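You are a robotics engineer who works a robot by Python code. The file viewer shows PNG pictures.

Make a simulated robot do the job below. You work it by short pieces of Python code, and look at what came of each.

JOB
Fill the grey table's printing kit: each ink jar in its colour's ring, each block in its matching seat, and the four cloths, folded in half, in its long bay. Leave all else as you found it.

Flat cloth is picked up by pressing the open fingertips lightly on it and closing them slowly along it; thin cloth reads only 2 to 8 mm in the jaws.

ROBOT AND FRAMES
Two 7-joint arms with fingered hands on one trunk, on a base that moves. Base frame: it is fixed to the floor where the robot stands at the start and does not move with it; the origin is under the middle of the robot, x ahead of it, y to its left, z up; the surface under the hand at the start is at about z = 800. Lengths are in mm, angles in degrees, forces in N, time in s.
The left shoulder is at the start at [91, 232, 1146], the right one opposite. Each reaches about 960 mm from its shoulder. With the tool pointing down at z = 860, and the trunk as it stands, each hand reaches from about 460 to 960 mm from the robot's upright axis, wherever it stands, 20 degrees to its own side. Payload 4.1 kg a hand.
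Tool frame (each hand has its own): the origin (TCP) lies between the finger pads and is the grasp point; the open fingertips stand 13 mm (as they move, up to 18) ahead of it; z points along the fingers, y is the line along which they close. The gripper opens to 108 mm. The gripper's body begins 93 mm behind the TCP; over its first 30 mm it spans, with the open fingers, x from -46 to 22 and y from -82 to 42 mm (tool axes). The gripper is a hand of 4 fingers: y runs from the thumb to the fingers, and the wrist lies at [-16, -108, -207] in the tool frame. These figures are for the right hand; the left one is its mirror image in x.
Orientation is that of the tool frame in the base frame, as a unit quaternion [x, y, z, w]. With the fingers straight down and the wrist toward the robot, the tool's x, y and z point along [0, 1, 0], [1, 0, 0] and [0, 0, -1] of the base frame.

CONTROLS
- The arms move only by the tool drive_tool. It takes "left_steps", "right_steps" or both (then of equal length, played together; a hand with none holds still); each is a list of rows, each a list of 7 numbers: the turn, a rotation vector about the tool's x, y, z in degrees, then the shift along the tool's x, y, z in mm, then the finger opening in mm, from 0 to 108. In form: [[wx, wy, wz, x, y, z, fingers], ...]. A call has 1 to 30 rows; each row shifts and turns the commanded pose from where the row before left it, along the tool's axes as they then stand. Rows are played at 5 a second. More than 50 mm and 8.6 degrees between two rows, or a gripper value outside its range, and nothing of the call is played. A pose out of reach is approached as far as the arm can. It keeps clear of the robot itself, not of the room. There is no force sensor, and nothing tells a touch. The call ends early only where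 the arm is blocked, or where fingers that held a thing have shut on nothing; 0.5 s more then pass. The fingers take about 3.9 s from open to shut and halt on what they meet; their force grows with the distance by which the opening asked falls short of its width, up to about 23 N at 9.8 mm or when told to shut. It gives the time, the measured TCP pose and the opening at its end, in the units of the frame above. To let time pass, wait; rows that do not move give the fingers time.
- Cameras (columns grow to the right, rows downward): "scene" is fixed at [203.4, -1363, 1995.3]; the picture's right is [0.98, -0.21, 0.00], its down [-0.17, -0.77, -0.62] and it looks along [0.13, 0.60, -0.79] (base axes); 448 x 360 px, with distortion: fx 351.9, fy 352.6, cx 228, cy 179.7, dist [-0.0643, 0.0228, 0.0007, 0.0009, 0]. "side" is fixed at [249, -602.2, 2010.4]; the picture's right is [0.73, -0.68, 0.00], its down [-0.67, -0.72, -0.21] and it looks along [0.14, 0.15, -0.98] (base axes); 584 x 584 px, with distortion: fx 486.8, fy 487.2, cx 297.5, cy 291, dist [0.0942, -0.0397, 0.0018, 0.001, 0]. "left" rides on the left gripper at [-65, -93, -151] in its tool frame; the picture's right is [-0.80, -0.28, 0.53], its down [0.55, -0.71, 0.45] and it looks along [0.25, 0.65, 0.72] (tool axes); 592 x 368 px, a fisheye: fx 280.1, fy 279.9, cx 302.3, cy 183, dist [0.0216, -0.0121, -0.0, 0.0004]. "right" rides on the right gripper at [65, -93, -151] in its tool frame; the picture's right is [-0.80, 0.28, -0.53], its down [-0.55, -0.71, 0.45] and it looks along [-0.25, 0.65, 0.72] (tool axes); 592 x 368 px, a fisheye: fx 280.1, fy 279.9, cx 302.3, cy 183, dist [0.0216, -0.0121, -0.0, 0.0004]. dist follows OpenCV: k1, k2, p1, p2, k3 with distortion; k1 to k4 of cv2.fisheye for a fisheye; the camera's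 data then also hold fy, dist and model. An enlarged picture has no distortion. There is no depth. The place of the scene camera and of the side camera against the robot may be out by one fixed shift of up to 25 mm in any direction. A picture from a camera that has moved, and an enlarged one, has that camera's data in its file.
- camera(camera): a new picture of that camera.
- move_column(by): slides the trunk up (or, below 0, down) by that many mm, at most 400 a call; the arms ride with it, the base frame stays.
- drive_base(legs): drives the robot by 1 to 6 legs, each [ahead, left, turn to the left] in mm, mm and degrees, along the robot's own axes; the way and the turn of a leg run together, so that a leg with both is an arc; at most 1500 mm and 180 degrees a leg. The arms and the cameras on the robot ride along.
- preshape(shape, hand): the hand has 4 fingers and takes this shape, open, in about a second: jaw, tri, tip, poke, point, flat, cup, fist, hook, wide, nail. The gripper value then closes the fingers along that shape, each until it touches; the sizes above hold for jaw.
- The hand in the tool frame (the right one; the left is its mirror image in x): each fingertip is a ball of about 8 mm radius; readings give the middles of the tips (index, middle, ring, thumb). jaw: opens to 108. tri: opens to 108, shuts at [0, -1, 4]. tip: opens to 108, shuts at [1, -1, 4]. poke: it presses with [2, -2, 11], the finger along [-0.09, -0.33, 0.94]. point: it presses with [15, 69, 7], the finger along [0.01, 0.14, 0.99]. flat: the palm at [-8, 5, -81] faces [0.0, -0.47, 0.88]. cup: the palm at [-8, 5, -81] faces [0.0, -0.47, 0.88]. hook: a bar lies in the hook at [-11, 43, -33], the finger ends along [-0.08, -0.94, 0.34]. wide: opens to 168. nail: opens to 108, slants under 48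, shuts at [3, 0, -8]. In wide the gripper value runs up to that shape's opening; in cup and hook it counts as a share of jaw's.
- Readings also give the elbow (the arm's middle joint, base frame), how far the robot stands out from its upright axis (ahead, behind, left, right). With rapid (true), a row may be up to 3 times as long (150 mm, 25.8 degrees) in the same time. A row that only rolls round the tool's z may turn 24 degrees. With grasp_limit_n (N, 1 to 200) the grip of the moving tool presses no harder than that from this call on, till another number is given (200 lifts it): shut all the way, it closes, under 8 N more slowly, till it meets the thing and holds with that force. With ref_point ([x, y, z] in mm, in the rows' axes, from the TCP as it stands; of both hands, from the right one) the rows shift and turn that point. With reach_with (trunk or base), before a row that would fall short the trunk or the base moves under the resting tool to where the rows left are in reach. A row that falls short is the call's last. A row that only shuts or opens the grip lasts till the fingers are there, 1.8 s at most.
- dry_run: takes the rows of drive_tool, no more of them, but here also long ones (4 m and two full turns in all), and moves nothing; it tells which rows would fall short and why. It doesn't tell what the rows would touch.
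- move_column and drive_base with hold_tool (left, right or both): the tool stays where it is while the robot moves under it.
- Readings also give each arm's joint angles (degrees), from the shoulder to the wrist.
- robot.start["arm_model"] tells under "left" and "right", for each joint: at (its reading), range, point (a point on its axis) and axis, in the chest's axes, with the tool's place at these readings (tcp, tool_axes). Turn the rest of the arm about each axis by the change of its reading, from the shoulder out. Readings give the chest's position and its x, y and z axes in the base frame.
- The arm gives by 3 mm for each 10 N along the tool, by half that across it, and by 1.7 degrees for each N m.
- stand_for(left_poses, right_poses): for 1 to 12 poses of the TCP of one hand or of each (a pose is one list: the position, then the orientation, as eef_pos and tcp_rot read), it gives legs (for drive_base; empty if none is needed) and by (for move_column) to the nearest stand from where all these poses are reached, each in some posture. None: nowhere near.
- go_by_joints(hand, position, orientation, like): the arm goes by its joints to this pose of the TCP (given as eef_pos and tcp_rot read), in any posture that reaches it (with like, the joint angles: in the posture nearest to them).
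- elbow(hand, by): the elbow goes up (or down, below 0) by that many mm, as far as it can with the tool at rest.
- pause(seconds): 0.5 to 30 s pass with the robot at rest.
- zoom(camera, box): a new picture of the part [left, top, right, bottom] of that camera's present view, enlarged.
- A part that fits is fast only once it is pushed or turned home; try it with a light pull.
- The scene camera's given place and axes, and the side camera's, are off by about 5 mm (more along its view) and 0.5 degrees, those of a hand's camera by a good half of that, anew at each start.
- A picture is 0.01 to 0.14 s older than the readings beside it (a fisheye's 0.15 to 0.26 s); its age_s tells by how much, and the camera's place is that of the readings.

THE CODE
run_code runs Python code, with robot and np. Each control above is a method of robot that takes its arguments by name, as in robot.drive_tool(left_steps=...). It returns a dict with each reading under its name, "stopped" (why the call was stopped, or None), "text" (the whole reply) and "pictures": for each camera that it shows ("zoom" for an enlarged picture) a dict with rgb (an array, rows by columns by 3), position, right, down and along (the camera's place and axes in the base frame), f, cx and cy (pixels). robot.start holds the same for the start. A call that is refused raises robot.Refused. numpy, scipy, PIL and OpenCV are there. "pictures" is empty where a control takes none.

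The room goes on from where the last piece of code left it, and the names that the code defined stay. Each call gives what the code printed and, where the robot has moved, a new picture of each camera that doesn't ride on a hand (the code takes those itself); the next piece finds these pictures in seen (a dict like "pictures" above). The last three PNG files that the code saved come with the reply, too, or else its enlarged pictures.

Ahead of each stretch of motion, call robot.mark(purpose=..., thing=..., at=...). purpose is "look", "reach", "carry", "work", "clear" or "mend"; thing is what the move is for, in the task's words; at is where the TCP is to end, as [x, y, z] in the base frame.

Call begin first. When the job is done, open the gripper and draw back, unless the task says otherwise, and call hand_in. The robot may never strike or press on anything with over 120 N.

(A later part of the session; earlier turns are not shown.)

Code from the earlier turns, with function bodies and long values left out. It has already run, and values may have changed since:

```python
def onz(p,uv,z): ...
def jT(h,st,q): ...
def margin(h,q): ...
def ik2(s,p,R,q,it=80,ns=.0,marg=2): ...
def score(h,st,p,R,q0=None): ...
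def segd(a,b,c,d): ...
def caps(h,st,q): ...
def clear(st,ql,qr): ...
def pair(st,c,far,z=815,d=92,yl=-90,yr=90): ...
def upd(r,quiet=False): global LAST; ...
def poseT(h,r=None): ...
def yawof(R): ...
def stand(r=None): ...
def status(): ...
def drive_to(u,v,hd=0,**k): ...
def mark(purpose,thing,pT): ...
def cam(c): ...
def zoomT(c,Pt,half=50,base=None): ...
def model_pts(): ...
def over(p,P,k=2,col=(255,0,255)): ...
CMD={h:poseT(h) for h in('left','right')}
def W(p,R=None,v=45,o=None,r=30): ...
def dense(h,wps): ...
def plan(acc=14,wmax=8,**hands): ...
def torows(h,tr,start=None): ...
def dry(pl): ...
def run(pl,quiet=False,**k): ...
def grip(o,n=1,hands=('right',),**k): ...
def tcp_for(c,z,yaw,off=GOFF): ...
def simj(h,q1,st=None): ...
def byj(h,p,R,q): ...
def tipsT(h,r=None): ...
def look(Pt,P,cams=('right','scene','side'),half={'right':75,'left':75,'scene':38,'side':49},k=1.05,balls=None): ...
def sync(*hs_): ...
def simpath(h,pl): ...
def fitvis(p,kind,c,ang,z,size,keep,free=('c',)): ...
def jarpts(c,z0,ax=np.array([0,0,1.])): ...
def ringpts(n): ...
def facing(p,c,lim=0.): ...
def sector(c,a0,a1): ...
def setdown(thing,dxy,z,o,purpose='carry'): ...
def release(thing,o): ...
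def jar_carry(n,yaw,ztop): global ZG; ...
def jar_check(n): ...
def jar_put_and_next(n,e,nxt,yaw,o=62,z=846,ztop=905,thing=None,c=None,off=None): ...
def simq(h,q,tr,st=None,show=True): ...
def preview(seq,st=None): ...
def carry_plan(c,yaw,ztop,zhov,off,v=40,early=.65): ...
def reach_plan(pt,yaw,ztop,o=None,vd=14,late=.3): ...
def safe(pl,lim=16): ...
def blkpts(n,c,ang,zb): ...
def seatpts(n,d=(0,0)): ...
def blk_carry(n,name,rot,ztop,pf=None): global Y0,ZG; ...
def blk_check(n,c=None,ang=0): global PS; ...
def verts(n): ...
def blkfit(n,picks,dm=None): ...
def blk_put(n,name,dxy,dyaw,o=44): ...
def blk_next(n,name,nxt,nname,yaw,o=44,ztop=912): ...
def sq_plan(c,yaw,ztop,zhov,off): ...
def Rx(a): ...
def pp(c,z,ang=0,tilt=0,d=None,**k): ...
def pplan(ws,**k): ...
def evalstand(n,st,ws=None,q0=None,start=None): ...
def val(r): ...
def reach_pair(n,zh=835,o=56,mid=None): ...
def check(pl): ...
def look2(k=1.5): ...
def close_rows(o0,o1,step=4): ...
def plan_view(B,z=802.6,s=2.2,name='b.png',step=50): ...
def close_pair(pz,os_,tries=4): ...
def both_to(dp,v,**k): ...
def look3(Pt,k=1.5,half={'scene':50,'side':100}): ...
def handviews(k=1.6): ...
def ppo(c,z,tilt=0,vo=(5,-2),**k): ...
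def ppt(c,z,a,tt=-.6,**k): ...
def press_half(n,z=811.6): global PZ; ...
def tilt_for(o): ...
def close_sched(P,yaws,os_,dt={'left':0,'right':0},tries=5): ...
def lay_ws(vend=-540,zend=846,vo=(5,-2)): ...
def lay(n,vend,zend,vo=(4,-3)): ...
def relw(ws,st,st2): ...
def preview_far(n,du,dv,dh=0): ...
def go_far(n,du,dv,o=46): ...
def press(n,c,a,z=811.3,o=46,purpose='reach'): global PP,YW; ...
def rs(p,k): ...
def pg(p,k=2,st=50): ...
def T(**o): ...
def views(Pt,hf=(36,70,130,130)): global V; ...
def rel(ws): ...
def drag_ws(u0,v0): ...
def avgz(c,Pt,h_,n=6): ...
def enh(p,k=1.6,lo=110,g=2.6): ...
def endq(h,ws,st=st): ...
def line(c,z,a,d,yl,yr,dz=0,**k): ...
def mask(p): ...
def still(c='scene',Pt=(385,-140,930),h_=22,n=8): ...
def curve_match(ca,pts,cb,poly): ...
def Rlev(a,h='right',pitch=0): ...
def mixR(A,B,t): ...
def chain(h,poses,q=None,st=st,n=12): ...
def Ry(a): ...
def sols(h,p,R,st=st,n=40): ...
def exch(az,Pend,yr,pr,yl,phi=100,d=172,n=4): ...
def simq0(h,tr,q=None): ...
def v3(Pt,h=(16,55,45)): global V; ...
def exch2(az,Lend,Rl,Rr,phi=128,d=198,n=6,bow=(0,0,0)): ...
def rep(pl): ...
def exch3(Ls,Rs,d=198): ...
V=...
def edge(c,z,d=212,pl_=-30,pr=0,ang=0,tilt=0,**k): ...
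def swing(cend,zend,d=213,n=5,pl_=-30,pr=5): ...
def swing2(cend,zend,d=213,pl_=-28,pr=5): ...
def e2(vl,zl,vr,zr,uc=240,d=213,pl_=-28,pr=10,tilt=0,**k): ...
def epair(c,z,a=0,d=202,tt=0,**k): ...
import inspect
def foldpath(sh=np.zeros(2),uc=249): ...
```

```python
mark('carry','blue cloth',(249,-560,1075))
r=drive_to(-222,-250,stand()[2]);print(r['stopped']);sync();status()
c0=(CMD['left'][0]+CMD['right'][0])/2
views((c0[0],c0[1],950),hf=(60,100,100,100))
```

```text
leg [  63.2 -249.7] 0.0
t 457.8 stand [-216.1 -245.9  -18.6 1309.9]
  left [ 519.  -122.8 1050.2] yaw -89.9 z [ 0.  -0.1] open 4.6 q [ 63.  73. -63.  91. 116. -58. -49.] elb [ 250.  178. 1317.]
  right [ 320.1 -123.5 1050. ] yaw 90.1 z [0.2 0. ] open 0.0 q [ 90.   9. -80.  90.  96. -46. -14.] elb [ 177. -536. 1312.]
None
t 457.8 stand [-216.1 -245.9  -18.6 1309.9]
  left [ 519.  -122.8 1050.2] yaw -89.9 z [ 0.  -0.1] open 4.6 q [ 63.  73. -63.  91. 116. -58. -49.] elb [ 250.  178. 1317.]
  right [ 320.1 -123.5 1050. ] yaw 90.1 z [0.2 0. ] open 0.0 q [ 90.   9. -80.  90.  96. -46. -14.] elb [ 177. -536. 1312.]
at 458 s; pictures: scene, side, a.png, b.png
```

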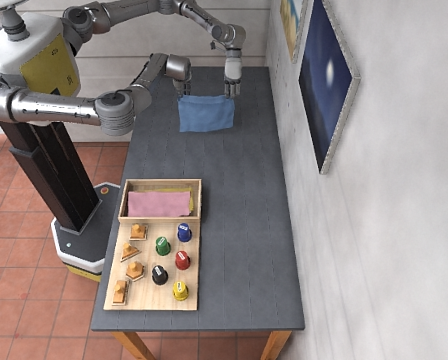

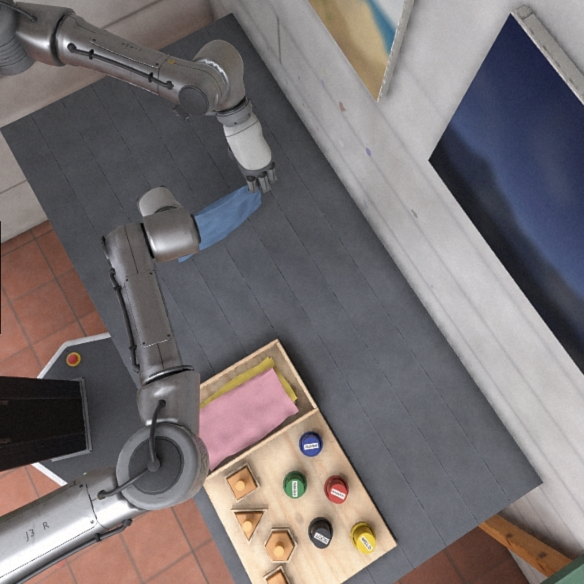

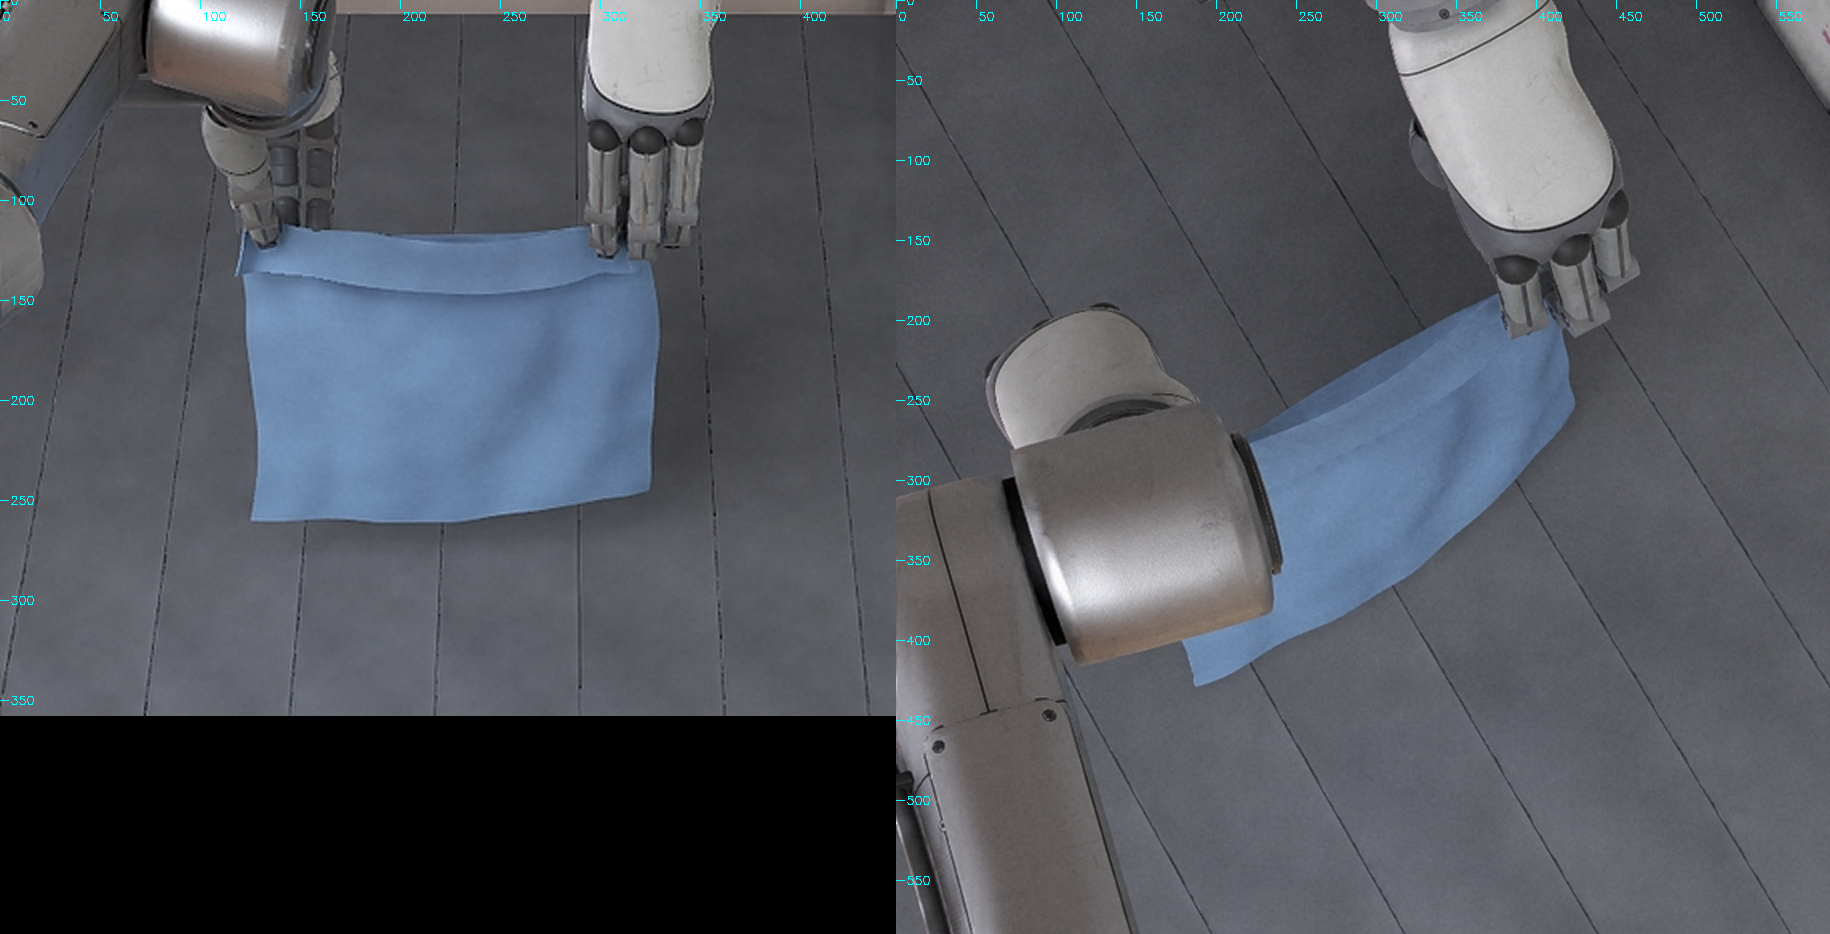

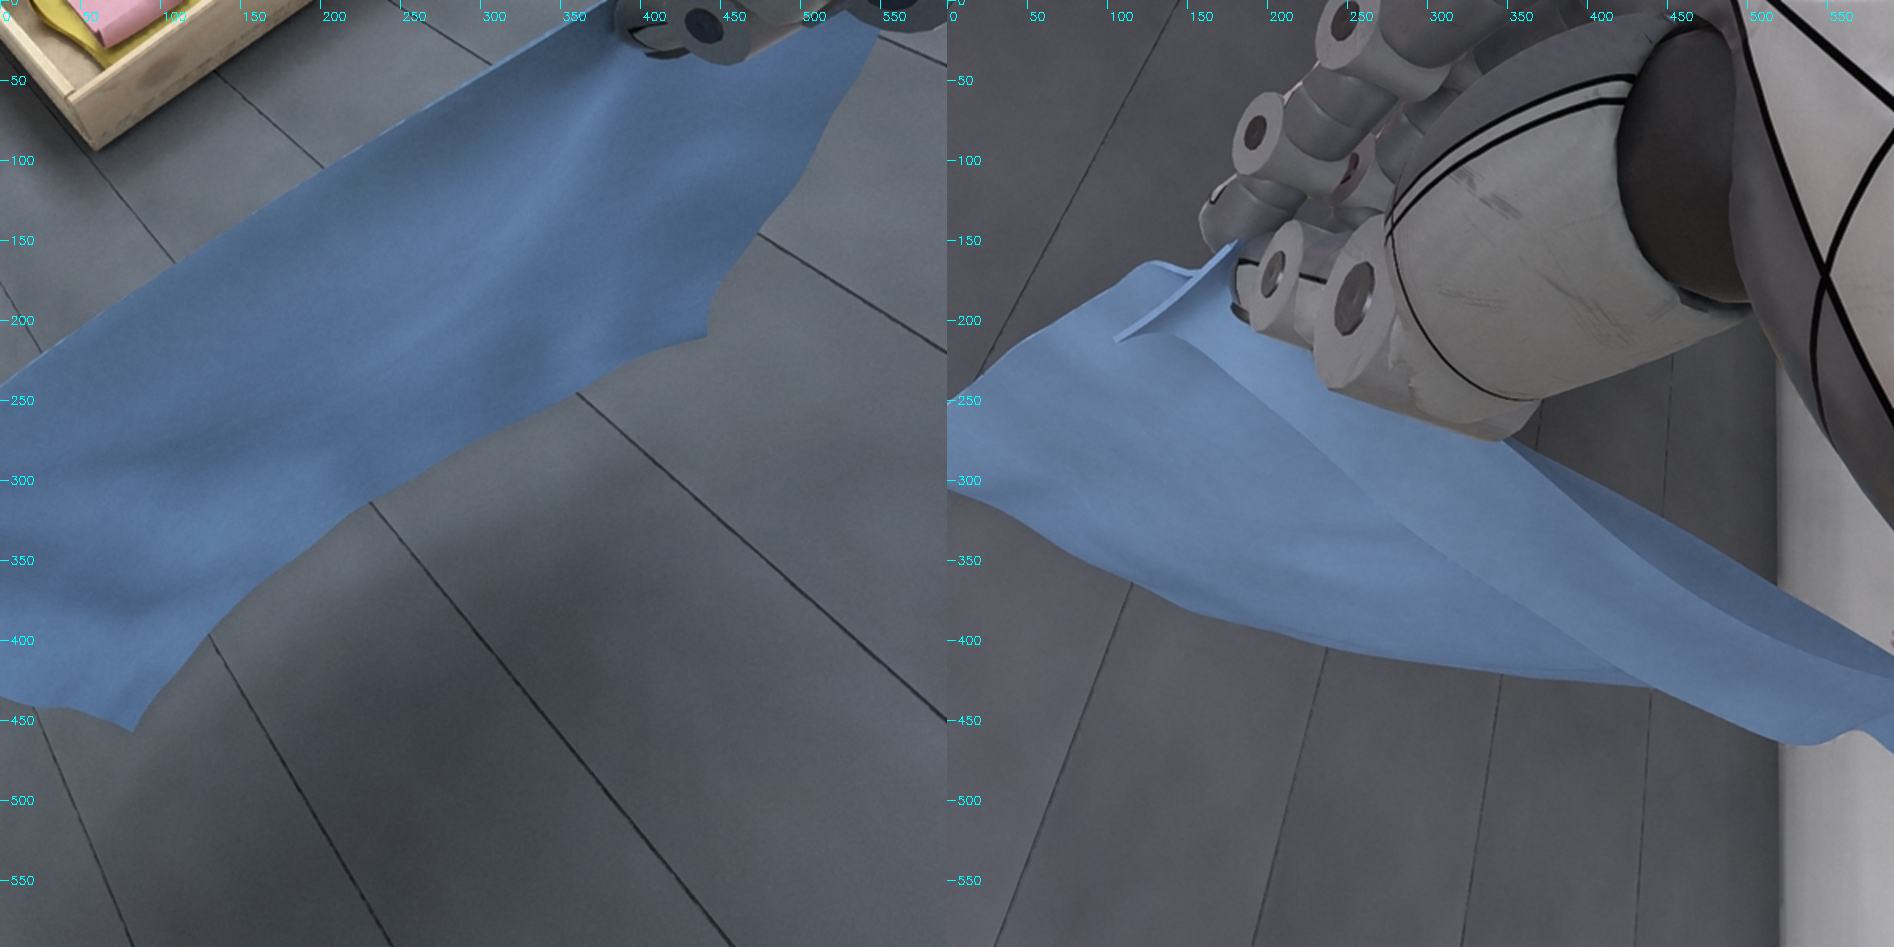

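```python
print('near bottom',T(scene=(125.5,260.5),side=(187,428.5),left=(441,210)))
print('far bottom',T(scene=(325,245),side=(423,253),left=(82,456)))
plan_view((80,420,-620,-390),z=834,s=2.8,name='a.png')
```

```text
near bottom (array([ 289.8, -136. ,  831.7]), array([0.8, 1.9, 2.4]))
far bottom (array([ 538.9, -102.9,  827.2]), array([1. , 1.3, 1.4]))
at 461 s; pictures: a.png
```

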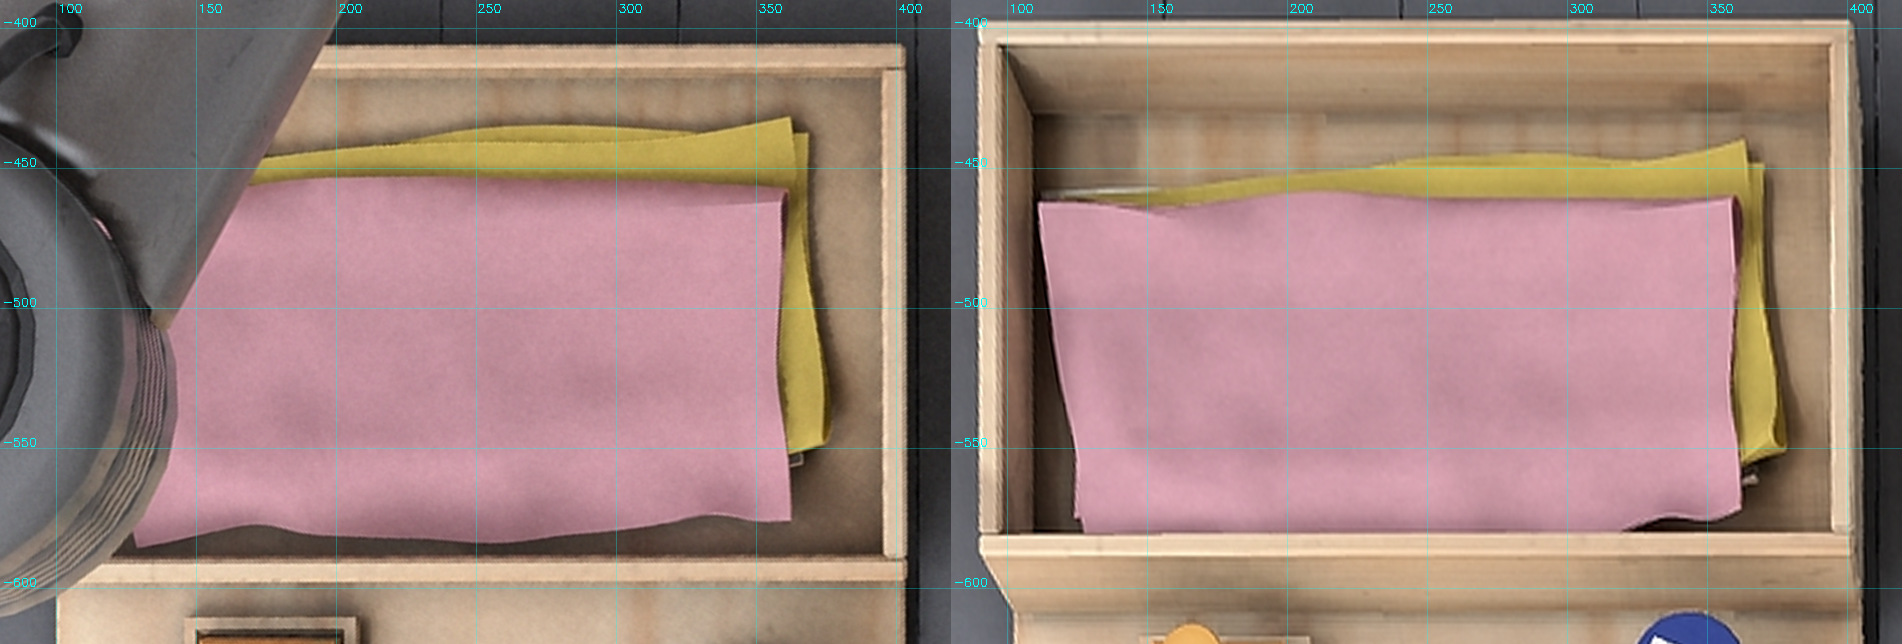

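```python
pl=pplan([epair((340,-270),1090,d=199,v=40,r=80),epair((251,-470),1090,d=199,v=34,r=50),epair((251,-556),1080,d=199,v=18,r=0)],acc=8)
Q,cl,mg,stp=rep(pl);print(stp)
assert cl.min()>60 and mg>2.5 and stp<16
run(pl)
views((251,-556,950),hf=(60,100,100,100))
```

```text
n 19 step [2. 4. 1. 4. 4. 2. 7.] min [ 63.  31. -77.  91.  79. -58. -49.] max [ 82.  73. -63. 112. 116. -48.  14.] err 0.3 end [ 82.  31. -77.  96.  79. -49.  13.]
  n 19 step [1. 6. 1. 7. 3. 1. 5.] min [ 75.   9. -81.  90.  93. -53. -49.] max [ 90.  77. -75. 137. 119. -45.  -8.] err 0.1 end [ 75.  77. -75. 132. 119. -53. -49.]
  clear [ 98 203 169] margin [32, 7]
7.145388971414601
  left err [ 0.4 -0.4 -0.4] [0.  0.  0.1]
  right err [ 0.2 -0.4 -0.4] [ 0.  -0.2  0.1]
t 465.7 stand [-216.  -245.7  -18.6 1305.9]
  left [ 350.9 -556.4 1079.6] yaw -89.9 z [0. 0.] open 4.6 q [ 83.  31. -76.  97.  79. -49.  13.] elb [ 322. -103. 1307.]
  right [ 151.7 -556.4 1079.6] yaw 90.1 z [0.2 0. ] open 0.0 q [ 75.  77. -74. 132. 119. -53. -48.] elb [-103. -864. 1368.]
at 466 s; pictures: scene, side, a.png, b.png
```

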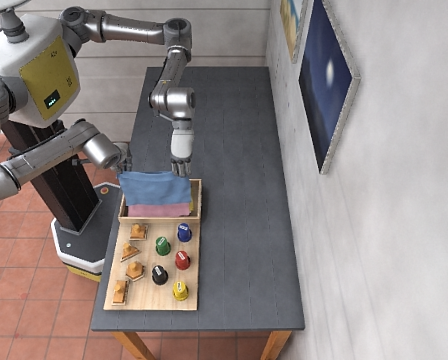

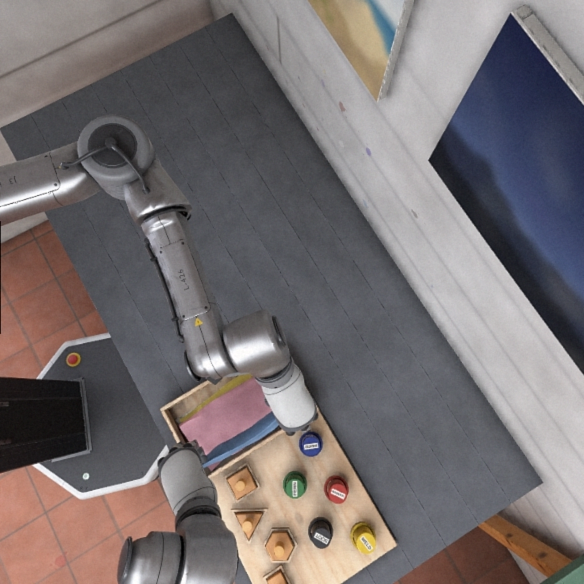

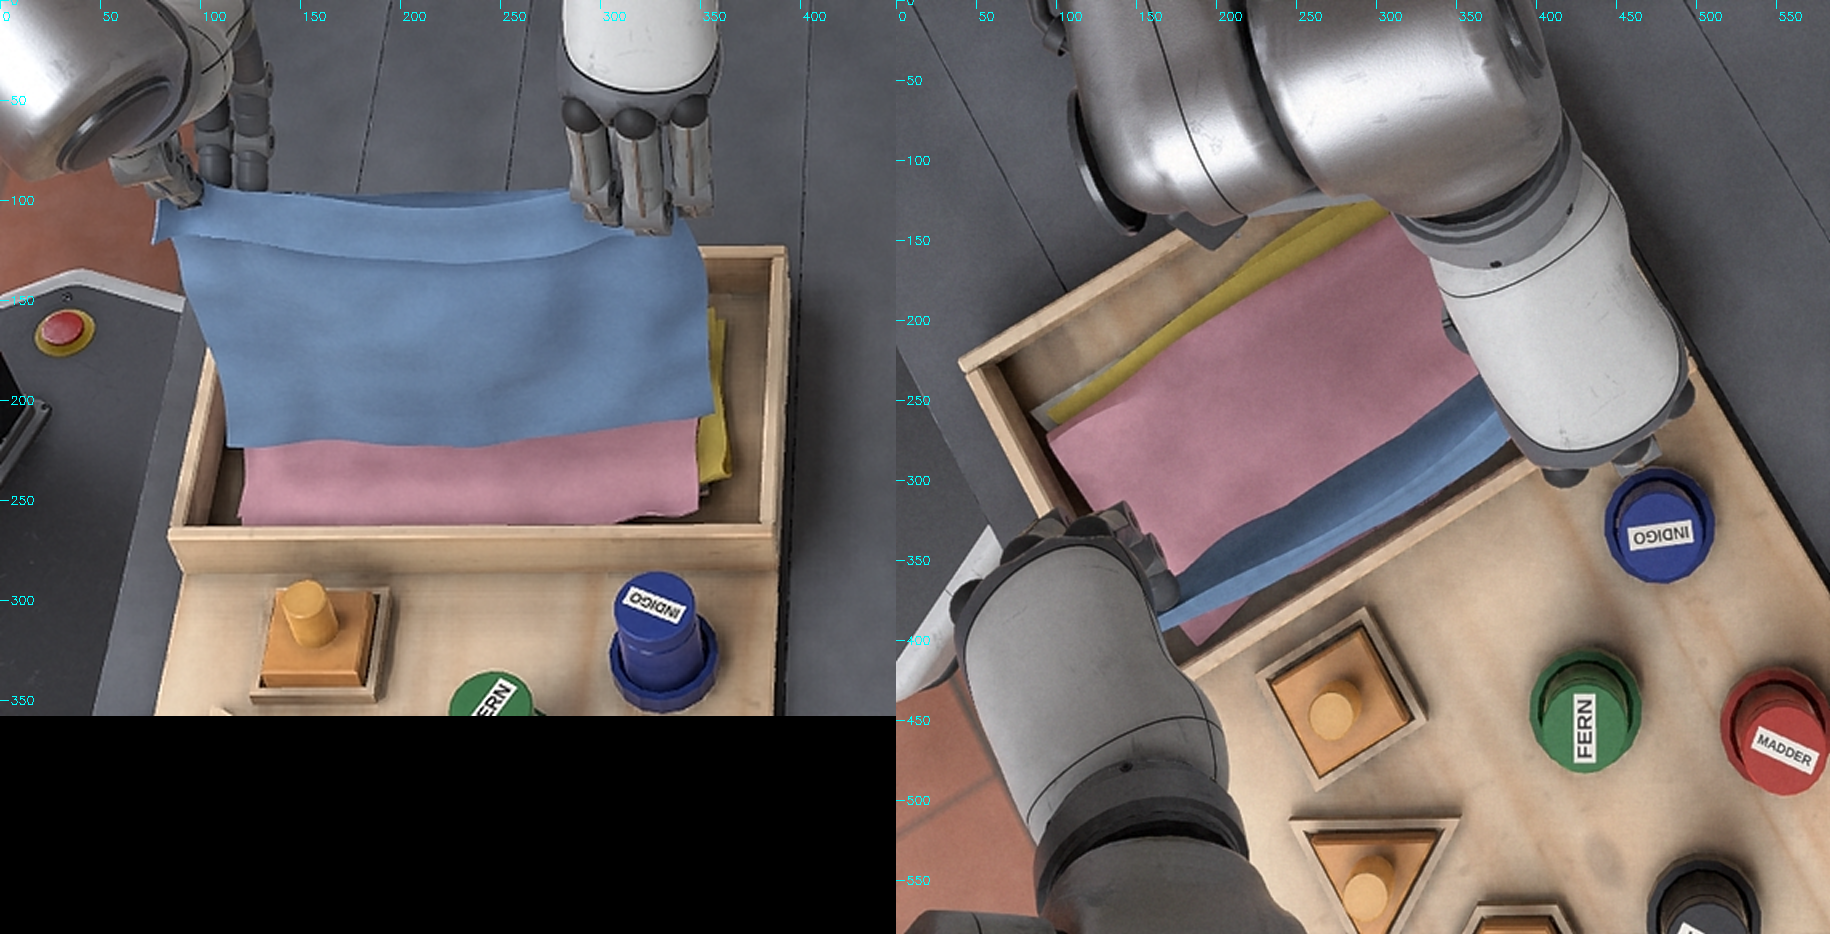

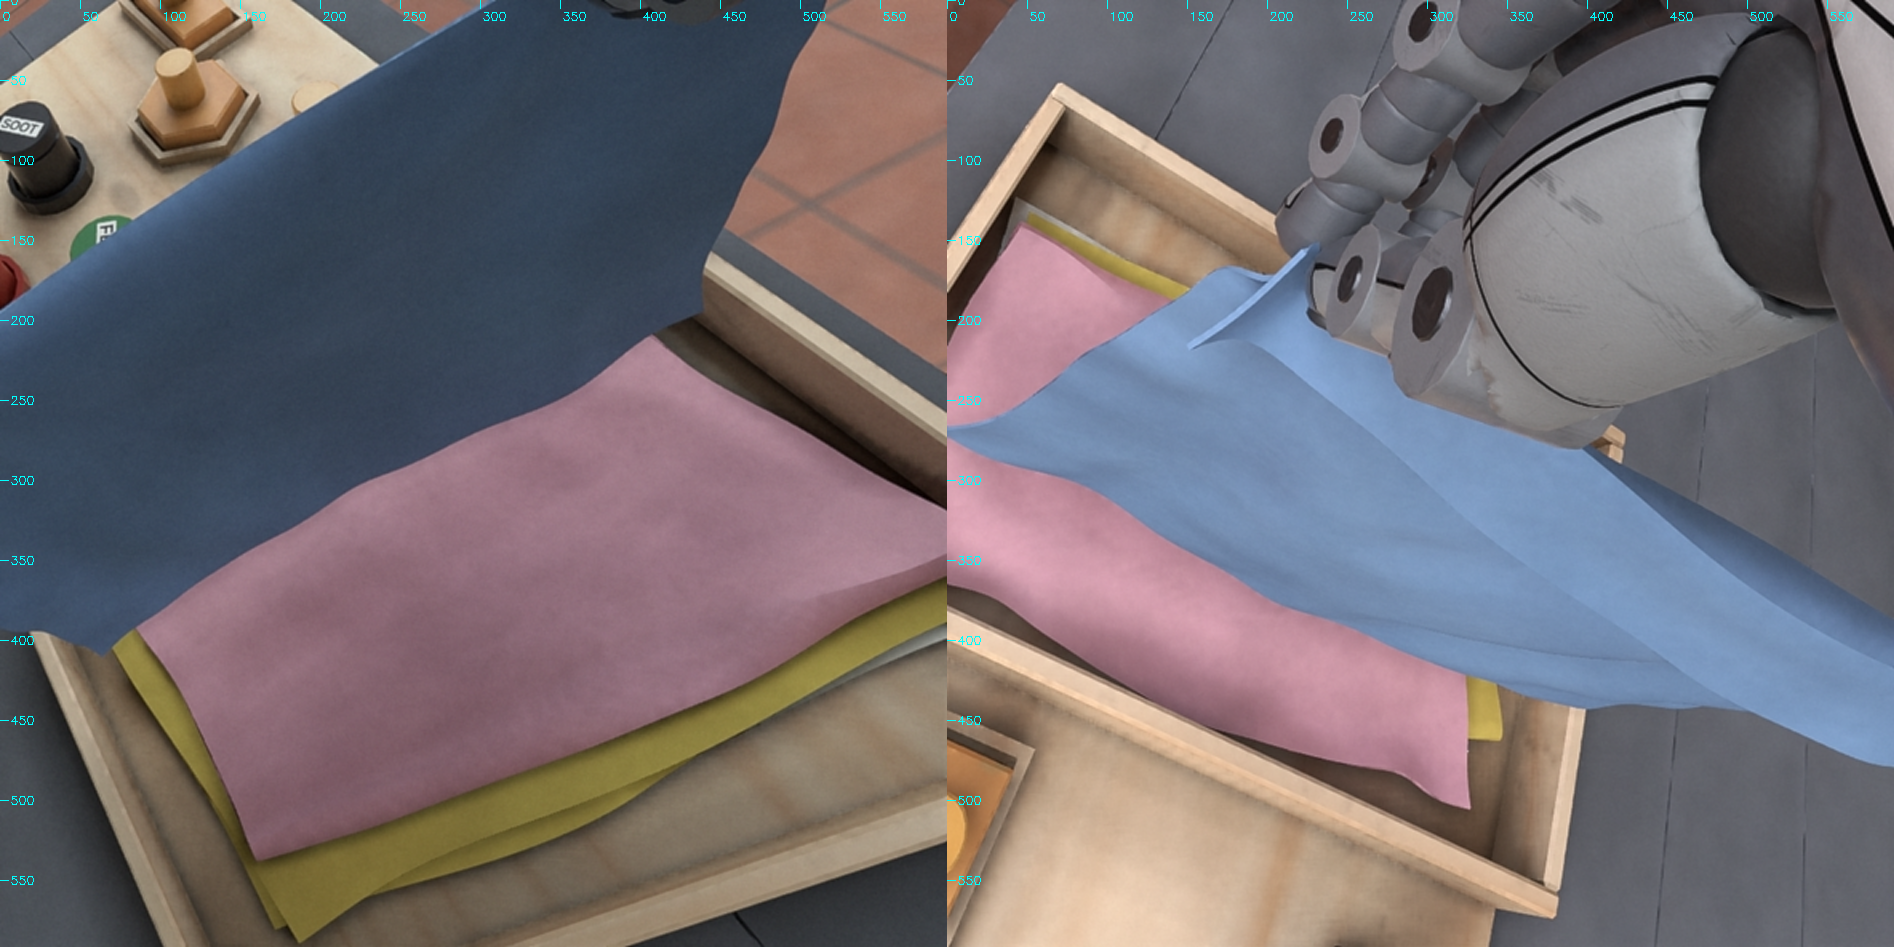

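```python
print('near',T(scene=(114,223),left=(439,195)),'far',T(scene=(357,206.5),left=(67,410)))
views((251,-556,900),hf=(48,80,100,110))
```

```text
near (array([ 122.1, -552.6,  867. ]), array([1., 1.])) far (array([ 369.9, -536.5,  870.3]), array([1.7, 1.7]))
at 467 s; pictures: a.png, b.png
```

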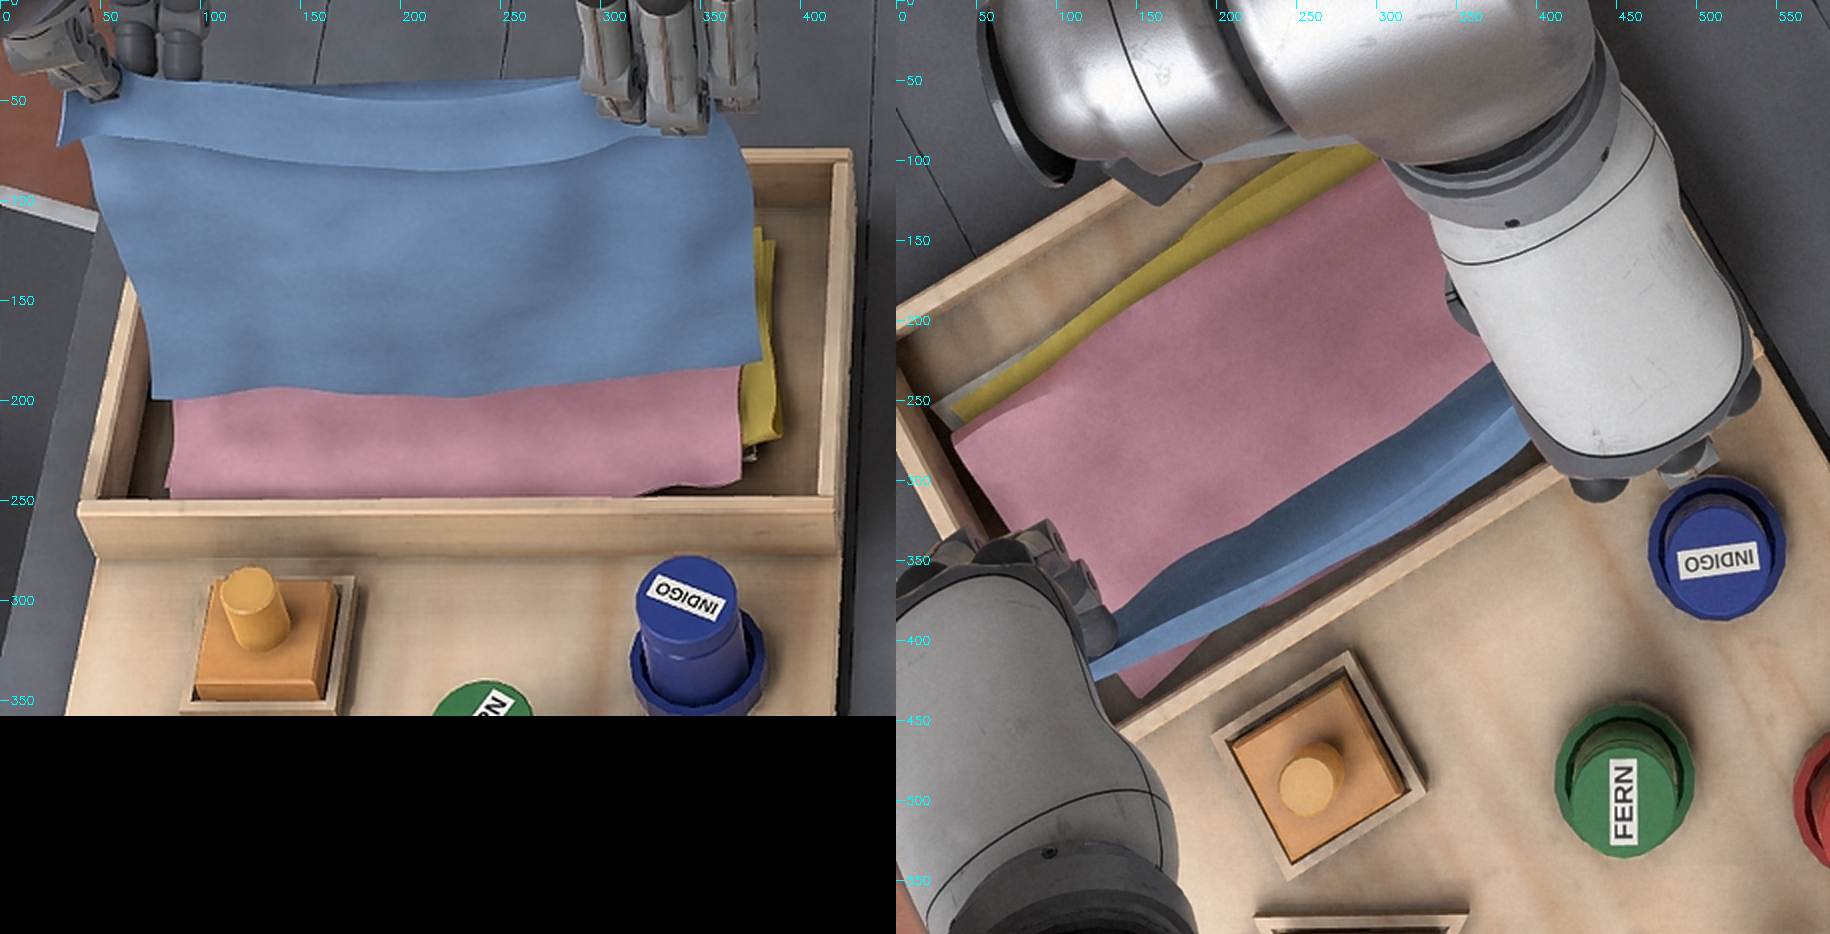

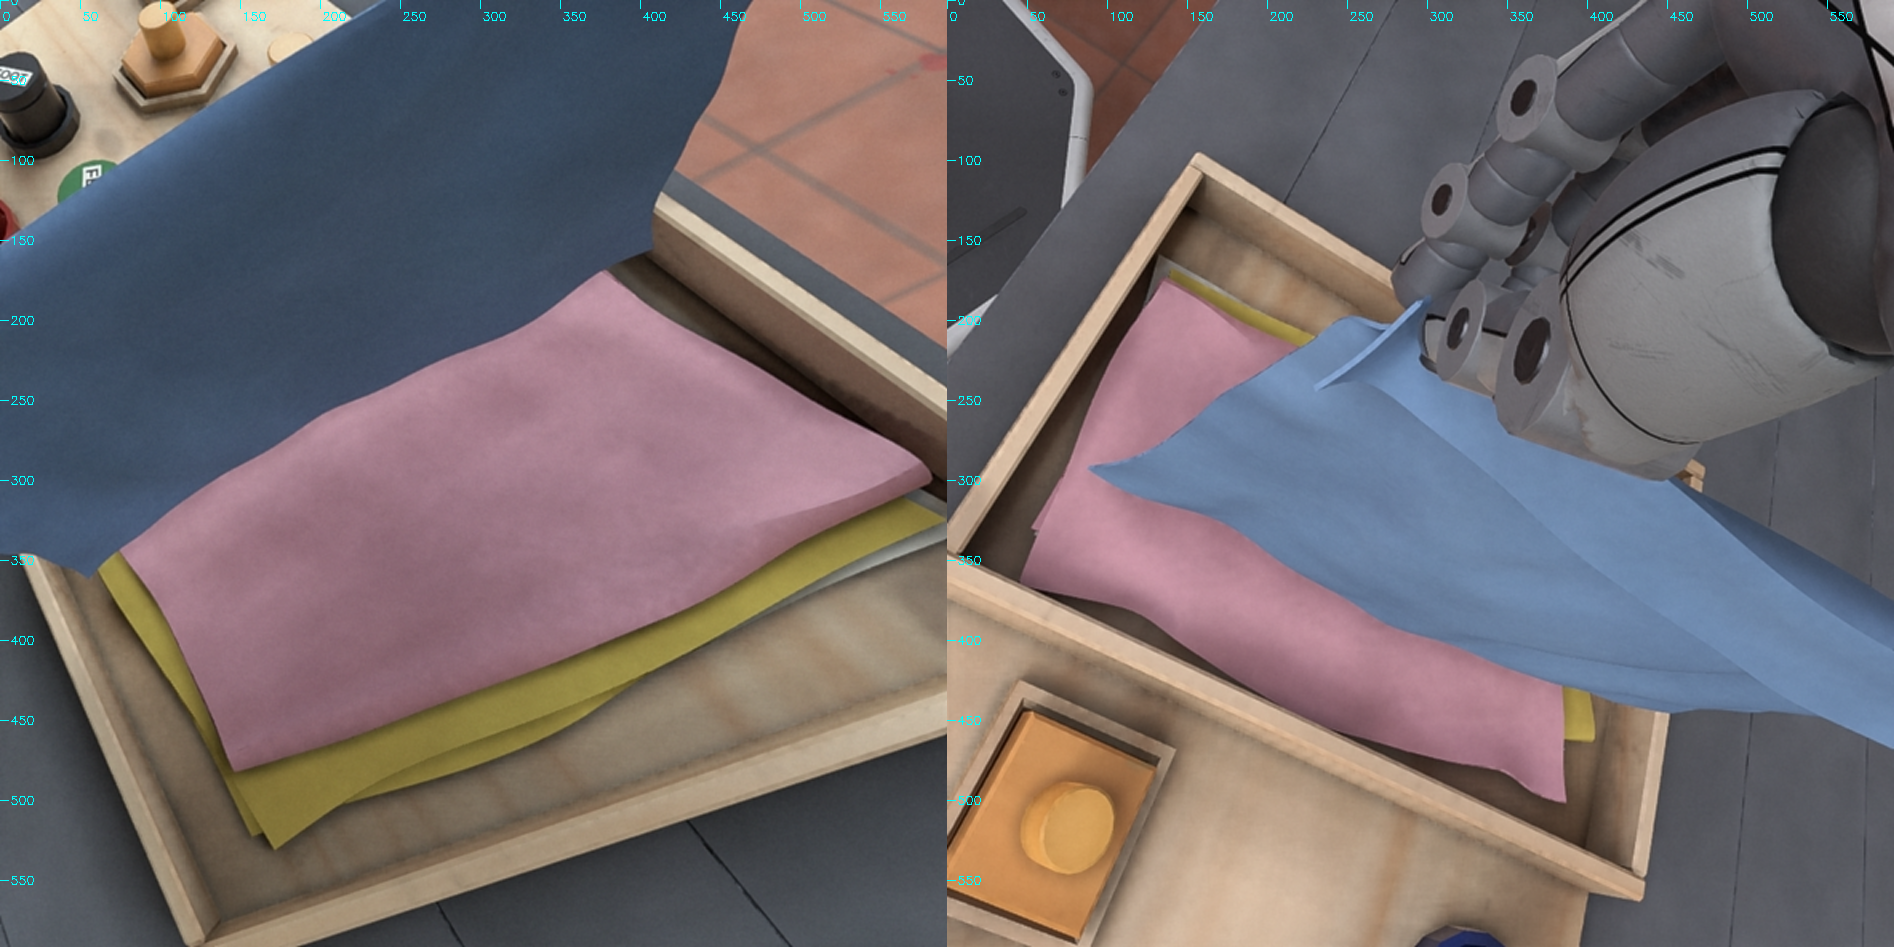

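```python
print('near',T(scene=(76,199),left=(407,157),right=(88,292)),'far',T(scene=(381,180),left=(57,360)))
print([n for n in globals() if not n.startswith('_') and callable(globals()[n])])
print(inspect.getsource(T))
```

```text
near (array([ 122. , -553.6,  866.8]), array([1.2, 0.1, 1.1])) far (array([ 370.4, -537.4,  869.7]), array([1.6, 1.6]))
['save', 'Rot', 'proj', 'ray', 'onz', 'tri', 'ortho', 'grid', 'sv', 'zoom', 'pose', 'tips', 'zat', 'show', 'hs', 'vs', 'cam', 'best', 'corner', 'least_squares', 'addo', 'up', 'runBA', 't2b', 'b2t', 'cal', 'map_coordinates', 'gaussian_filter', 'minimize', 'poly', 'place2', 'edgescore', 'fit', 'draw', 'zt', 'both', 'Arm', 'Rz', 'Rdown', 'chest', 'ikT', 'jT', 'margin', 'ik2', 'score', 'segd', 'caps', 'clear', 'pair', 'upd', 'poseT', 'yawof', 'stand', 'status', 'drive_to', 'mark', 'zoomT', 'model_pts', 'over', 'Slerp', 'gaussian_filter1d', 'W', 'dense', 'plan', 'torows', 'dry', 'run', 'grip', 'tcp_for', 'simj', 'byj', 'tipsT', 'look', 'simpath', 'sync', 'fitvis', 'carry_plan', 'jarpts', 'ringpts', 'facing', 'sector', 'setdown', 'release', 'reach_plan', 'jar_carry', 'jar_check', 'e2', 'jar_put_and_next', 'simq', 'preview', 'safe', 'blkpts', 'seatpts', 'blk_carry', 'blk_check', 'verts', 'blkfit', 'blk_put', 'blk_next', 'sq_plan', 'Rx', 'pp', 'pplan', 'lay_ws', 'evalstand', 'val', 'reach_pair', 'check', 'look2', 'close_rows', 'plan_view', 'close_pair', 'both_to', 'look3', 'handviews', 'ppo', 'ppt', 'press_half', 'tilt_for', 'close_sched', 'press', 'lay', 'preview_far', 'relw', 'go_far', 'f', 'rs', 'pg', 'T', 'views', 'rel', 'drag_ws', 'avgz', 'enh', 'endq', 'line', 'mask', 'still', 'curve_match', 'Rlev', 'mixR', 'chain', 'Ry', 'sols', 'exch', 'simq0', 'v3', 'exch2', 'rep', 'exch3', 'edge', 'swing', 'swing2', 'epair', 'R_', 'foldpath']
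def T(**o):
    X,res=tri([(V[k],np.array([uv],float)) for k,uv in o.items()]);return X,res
at 467 s; pictures: none, as the robot has not moved
```

```python
for uv in [(76,199),(110,198),(140,193.5),(185,196),(230,198),(270,193),(310,188),(345,184),(381,180)]:
    print(uv,onz(V['scene'],np.array([uv],float),868))
print('pink far free corner',T(scene=(370,240),right=(386,501)))
print('pink near lower corner',T(scene=(83,244),right=(52,331)))
print('pink near top corner',T(side=(153,436),right=(46,363)))
print('pink fold near',T(side=(35,273),right=(135,176),left=(581,297)))
print('pink fold far',T(left=(147,482),side=(304,100)))
```

```text
(76, 199) [[ 123.2 -553.4  868. ]]
(110, 198) [[ 150.8 -552.6  868. ]]
(140, 193.5) [[ 174.7 -548.2  868. ]]
(185, 196) [[ 211.9 -550.8  868. ]]
(230, 198) [[ 248.9 -552.9  868. ]]
(270, 193) [[ 281.2 -548.1  868. ]]
(310, 188) [[ 313.7 -543.3  868. ]]
(345, 184) [[ 342.2 -539.4  868. ]]
(381, 180) [[ 371.7 -535.5  868. ]]
pink far free corner (array([ 362.5, -576.7,  839.6]), array([0.6, 0.6]))
pink near lower corner (array([ 120.4, -569.5,  822.6]), array([1.7, 1.7]))
pink near top corner (array([ 126.2, -585.9,  817.7]), array([0., 0.]))
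pink fold near (array([ 111.3, -463.7,  831.7]), array([1.8, 1.6, 1.5]))
pink fold far (array([ 323.1, -465. , 1019.4]), array([4.8, 4.8]))
at 467 s; pictures: none, as the robot has not moved
```

```python
mark('work','blue cloth',(251,-505,975))
pl=pplan([epair((251,-571),1058,a=-2.5,d=199,v=7,r=8),epair((251,-569),1043,a=-2.5,d=199,v=6,r=8),epair((251,-555),1027,a=-2,d=199,v=10,r=10),epair((251,-505),975,a=0,d=199,v=14,r=0)],acc=5)
Q,cl,mg,stp=rep(pl);print(stp)
assert cl.min()>60 and mg>2.5 and stp<16
run(pl)
views((251,-530,860),hf=(48,80,125,125))
plan_view((80,420,-620,-390),z=835,s=2.8,name='c.png')
```

```text
n 16 step [1. 1. 1. 1. 2. 1. 1.] min [ 72.  27. -81.  91.  69. -49.   8.] max [ 83.  34. -76. 100.  81. -43.  13.] err 0.3 end [ 72.  34. -81. 100.  69. -43.  13.]
  n 16 step [1. 2. 1. 1. 2. 1. 1.] min [ 67.  66. -83. 132.  98. -53. -49.] max [ 75.  77. -74. 132. 119. -43. -39.] err 0.2 end [ 67.  66. -83. 132.  98. -43. -39.]
  clear [ 98 228 332] margin [44, 11]
2.347649898804832
  left err [ 0.3  0.2 -0.9] [0.3 0.  0. ]
  right err [-0.4 -0.6  0.1] [0. 0. 0.]
t 470.5 stand [-216.  -245.7  -18.6 1307.6]
  left [ 350.8 -504.8  974.1] yaw -90.0 z [-0.   0.3] open 4.6 q [ 72.  34. -80. 100.  69. -44.  12.] elb [ 317.  -59. 1240.]
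  right [ 151.1 -505.6  975.1] yaw 90.0 z [0. 0.] open 0.0 q [ 68.  66. -84. 133.  97. -43. -38.] elb [ -54. -850. 1305.]
at 471 s; pictures: scene, side, a.png, b.png, c.png
```

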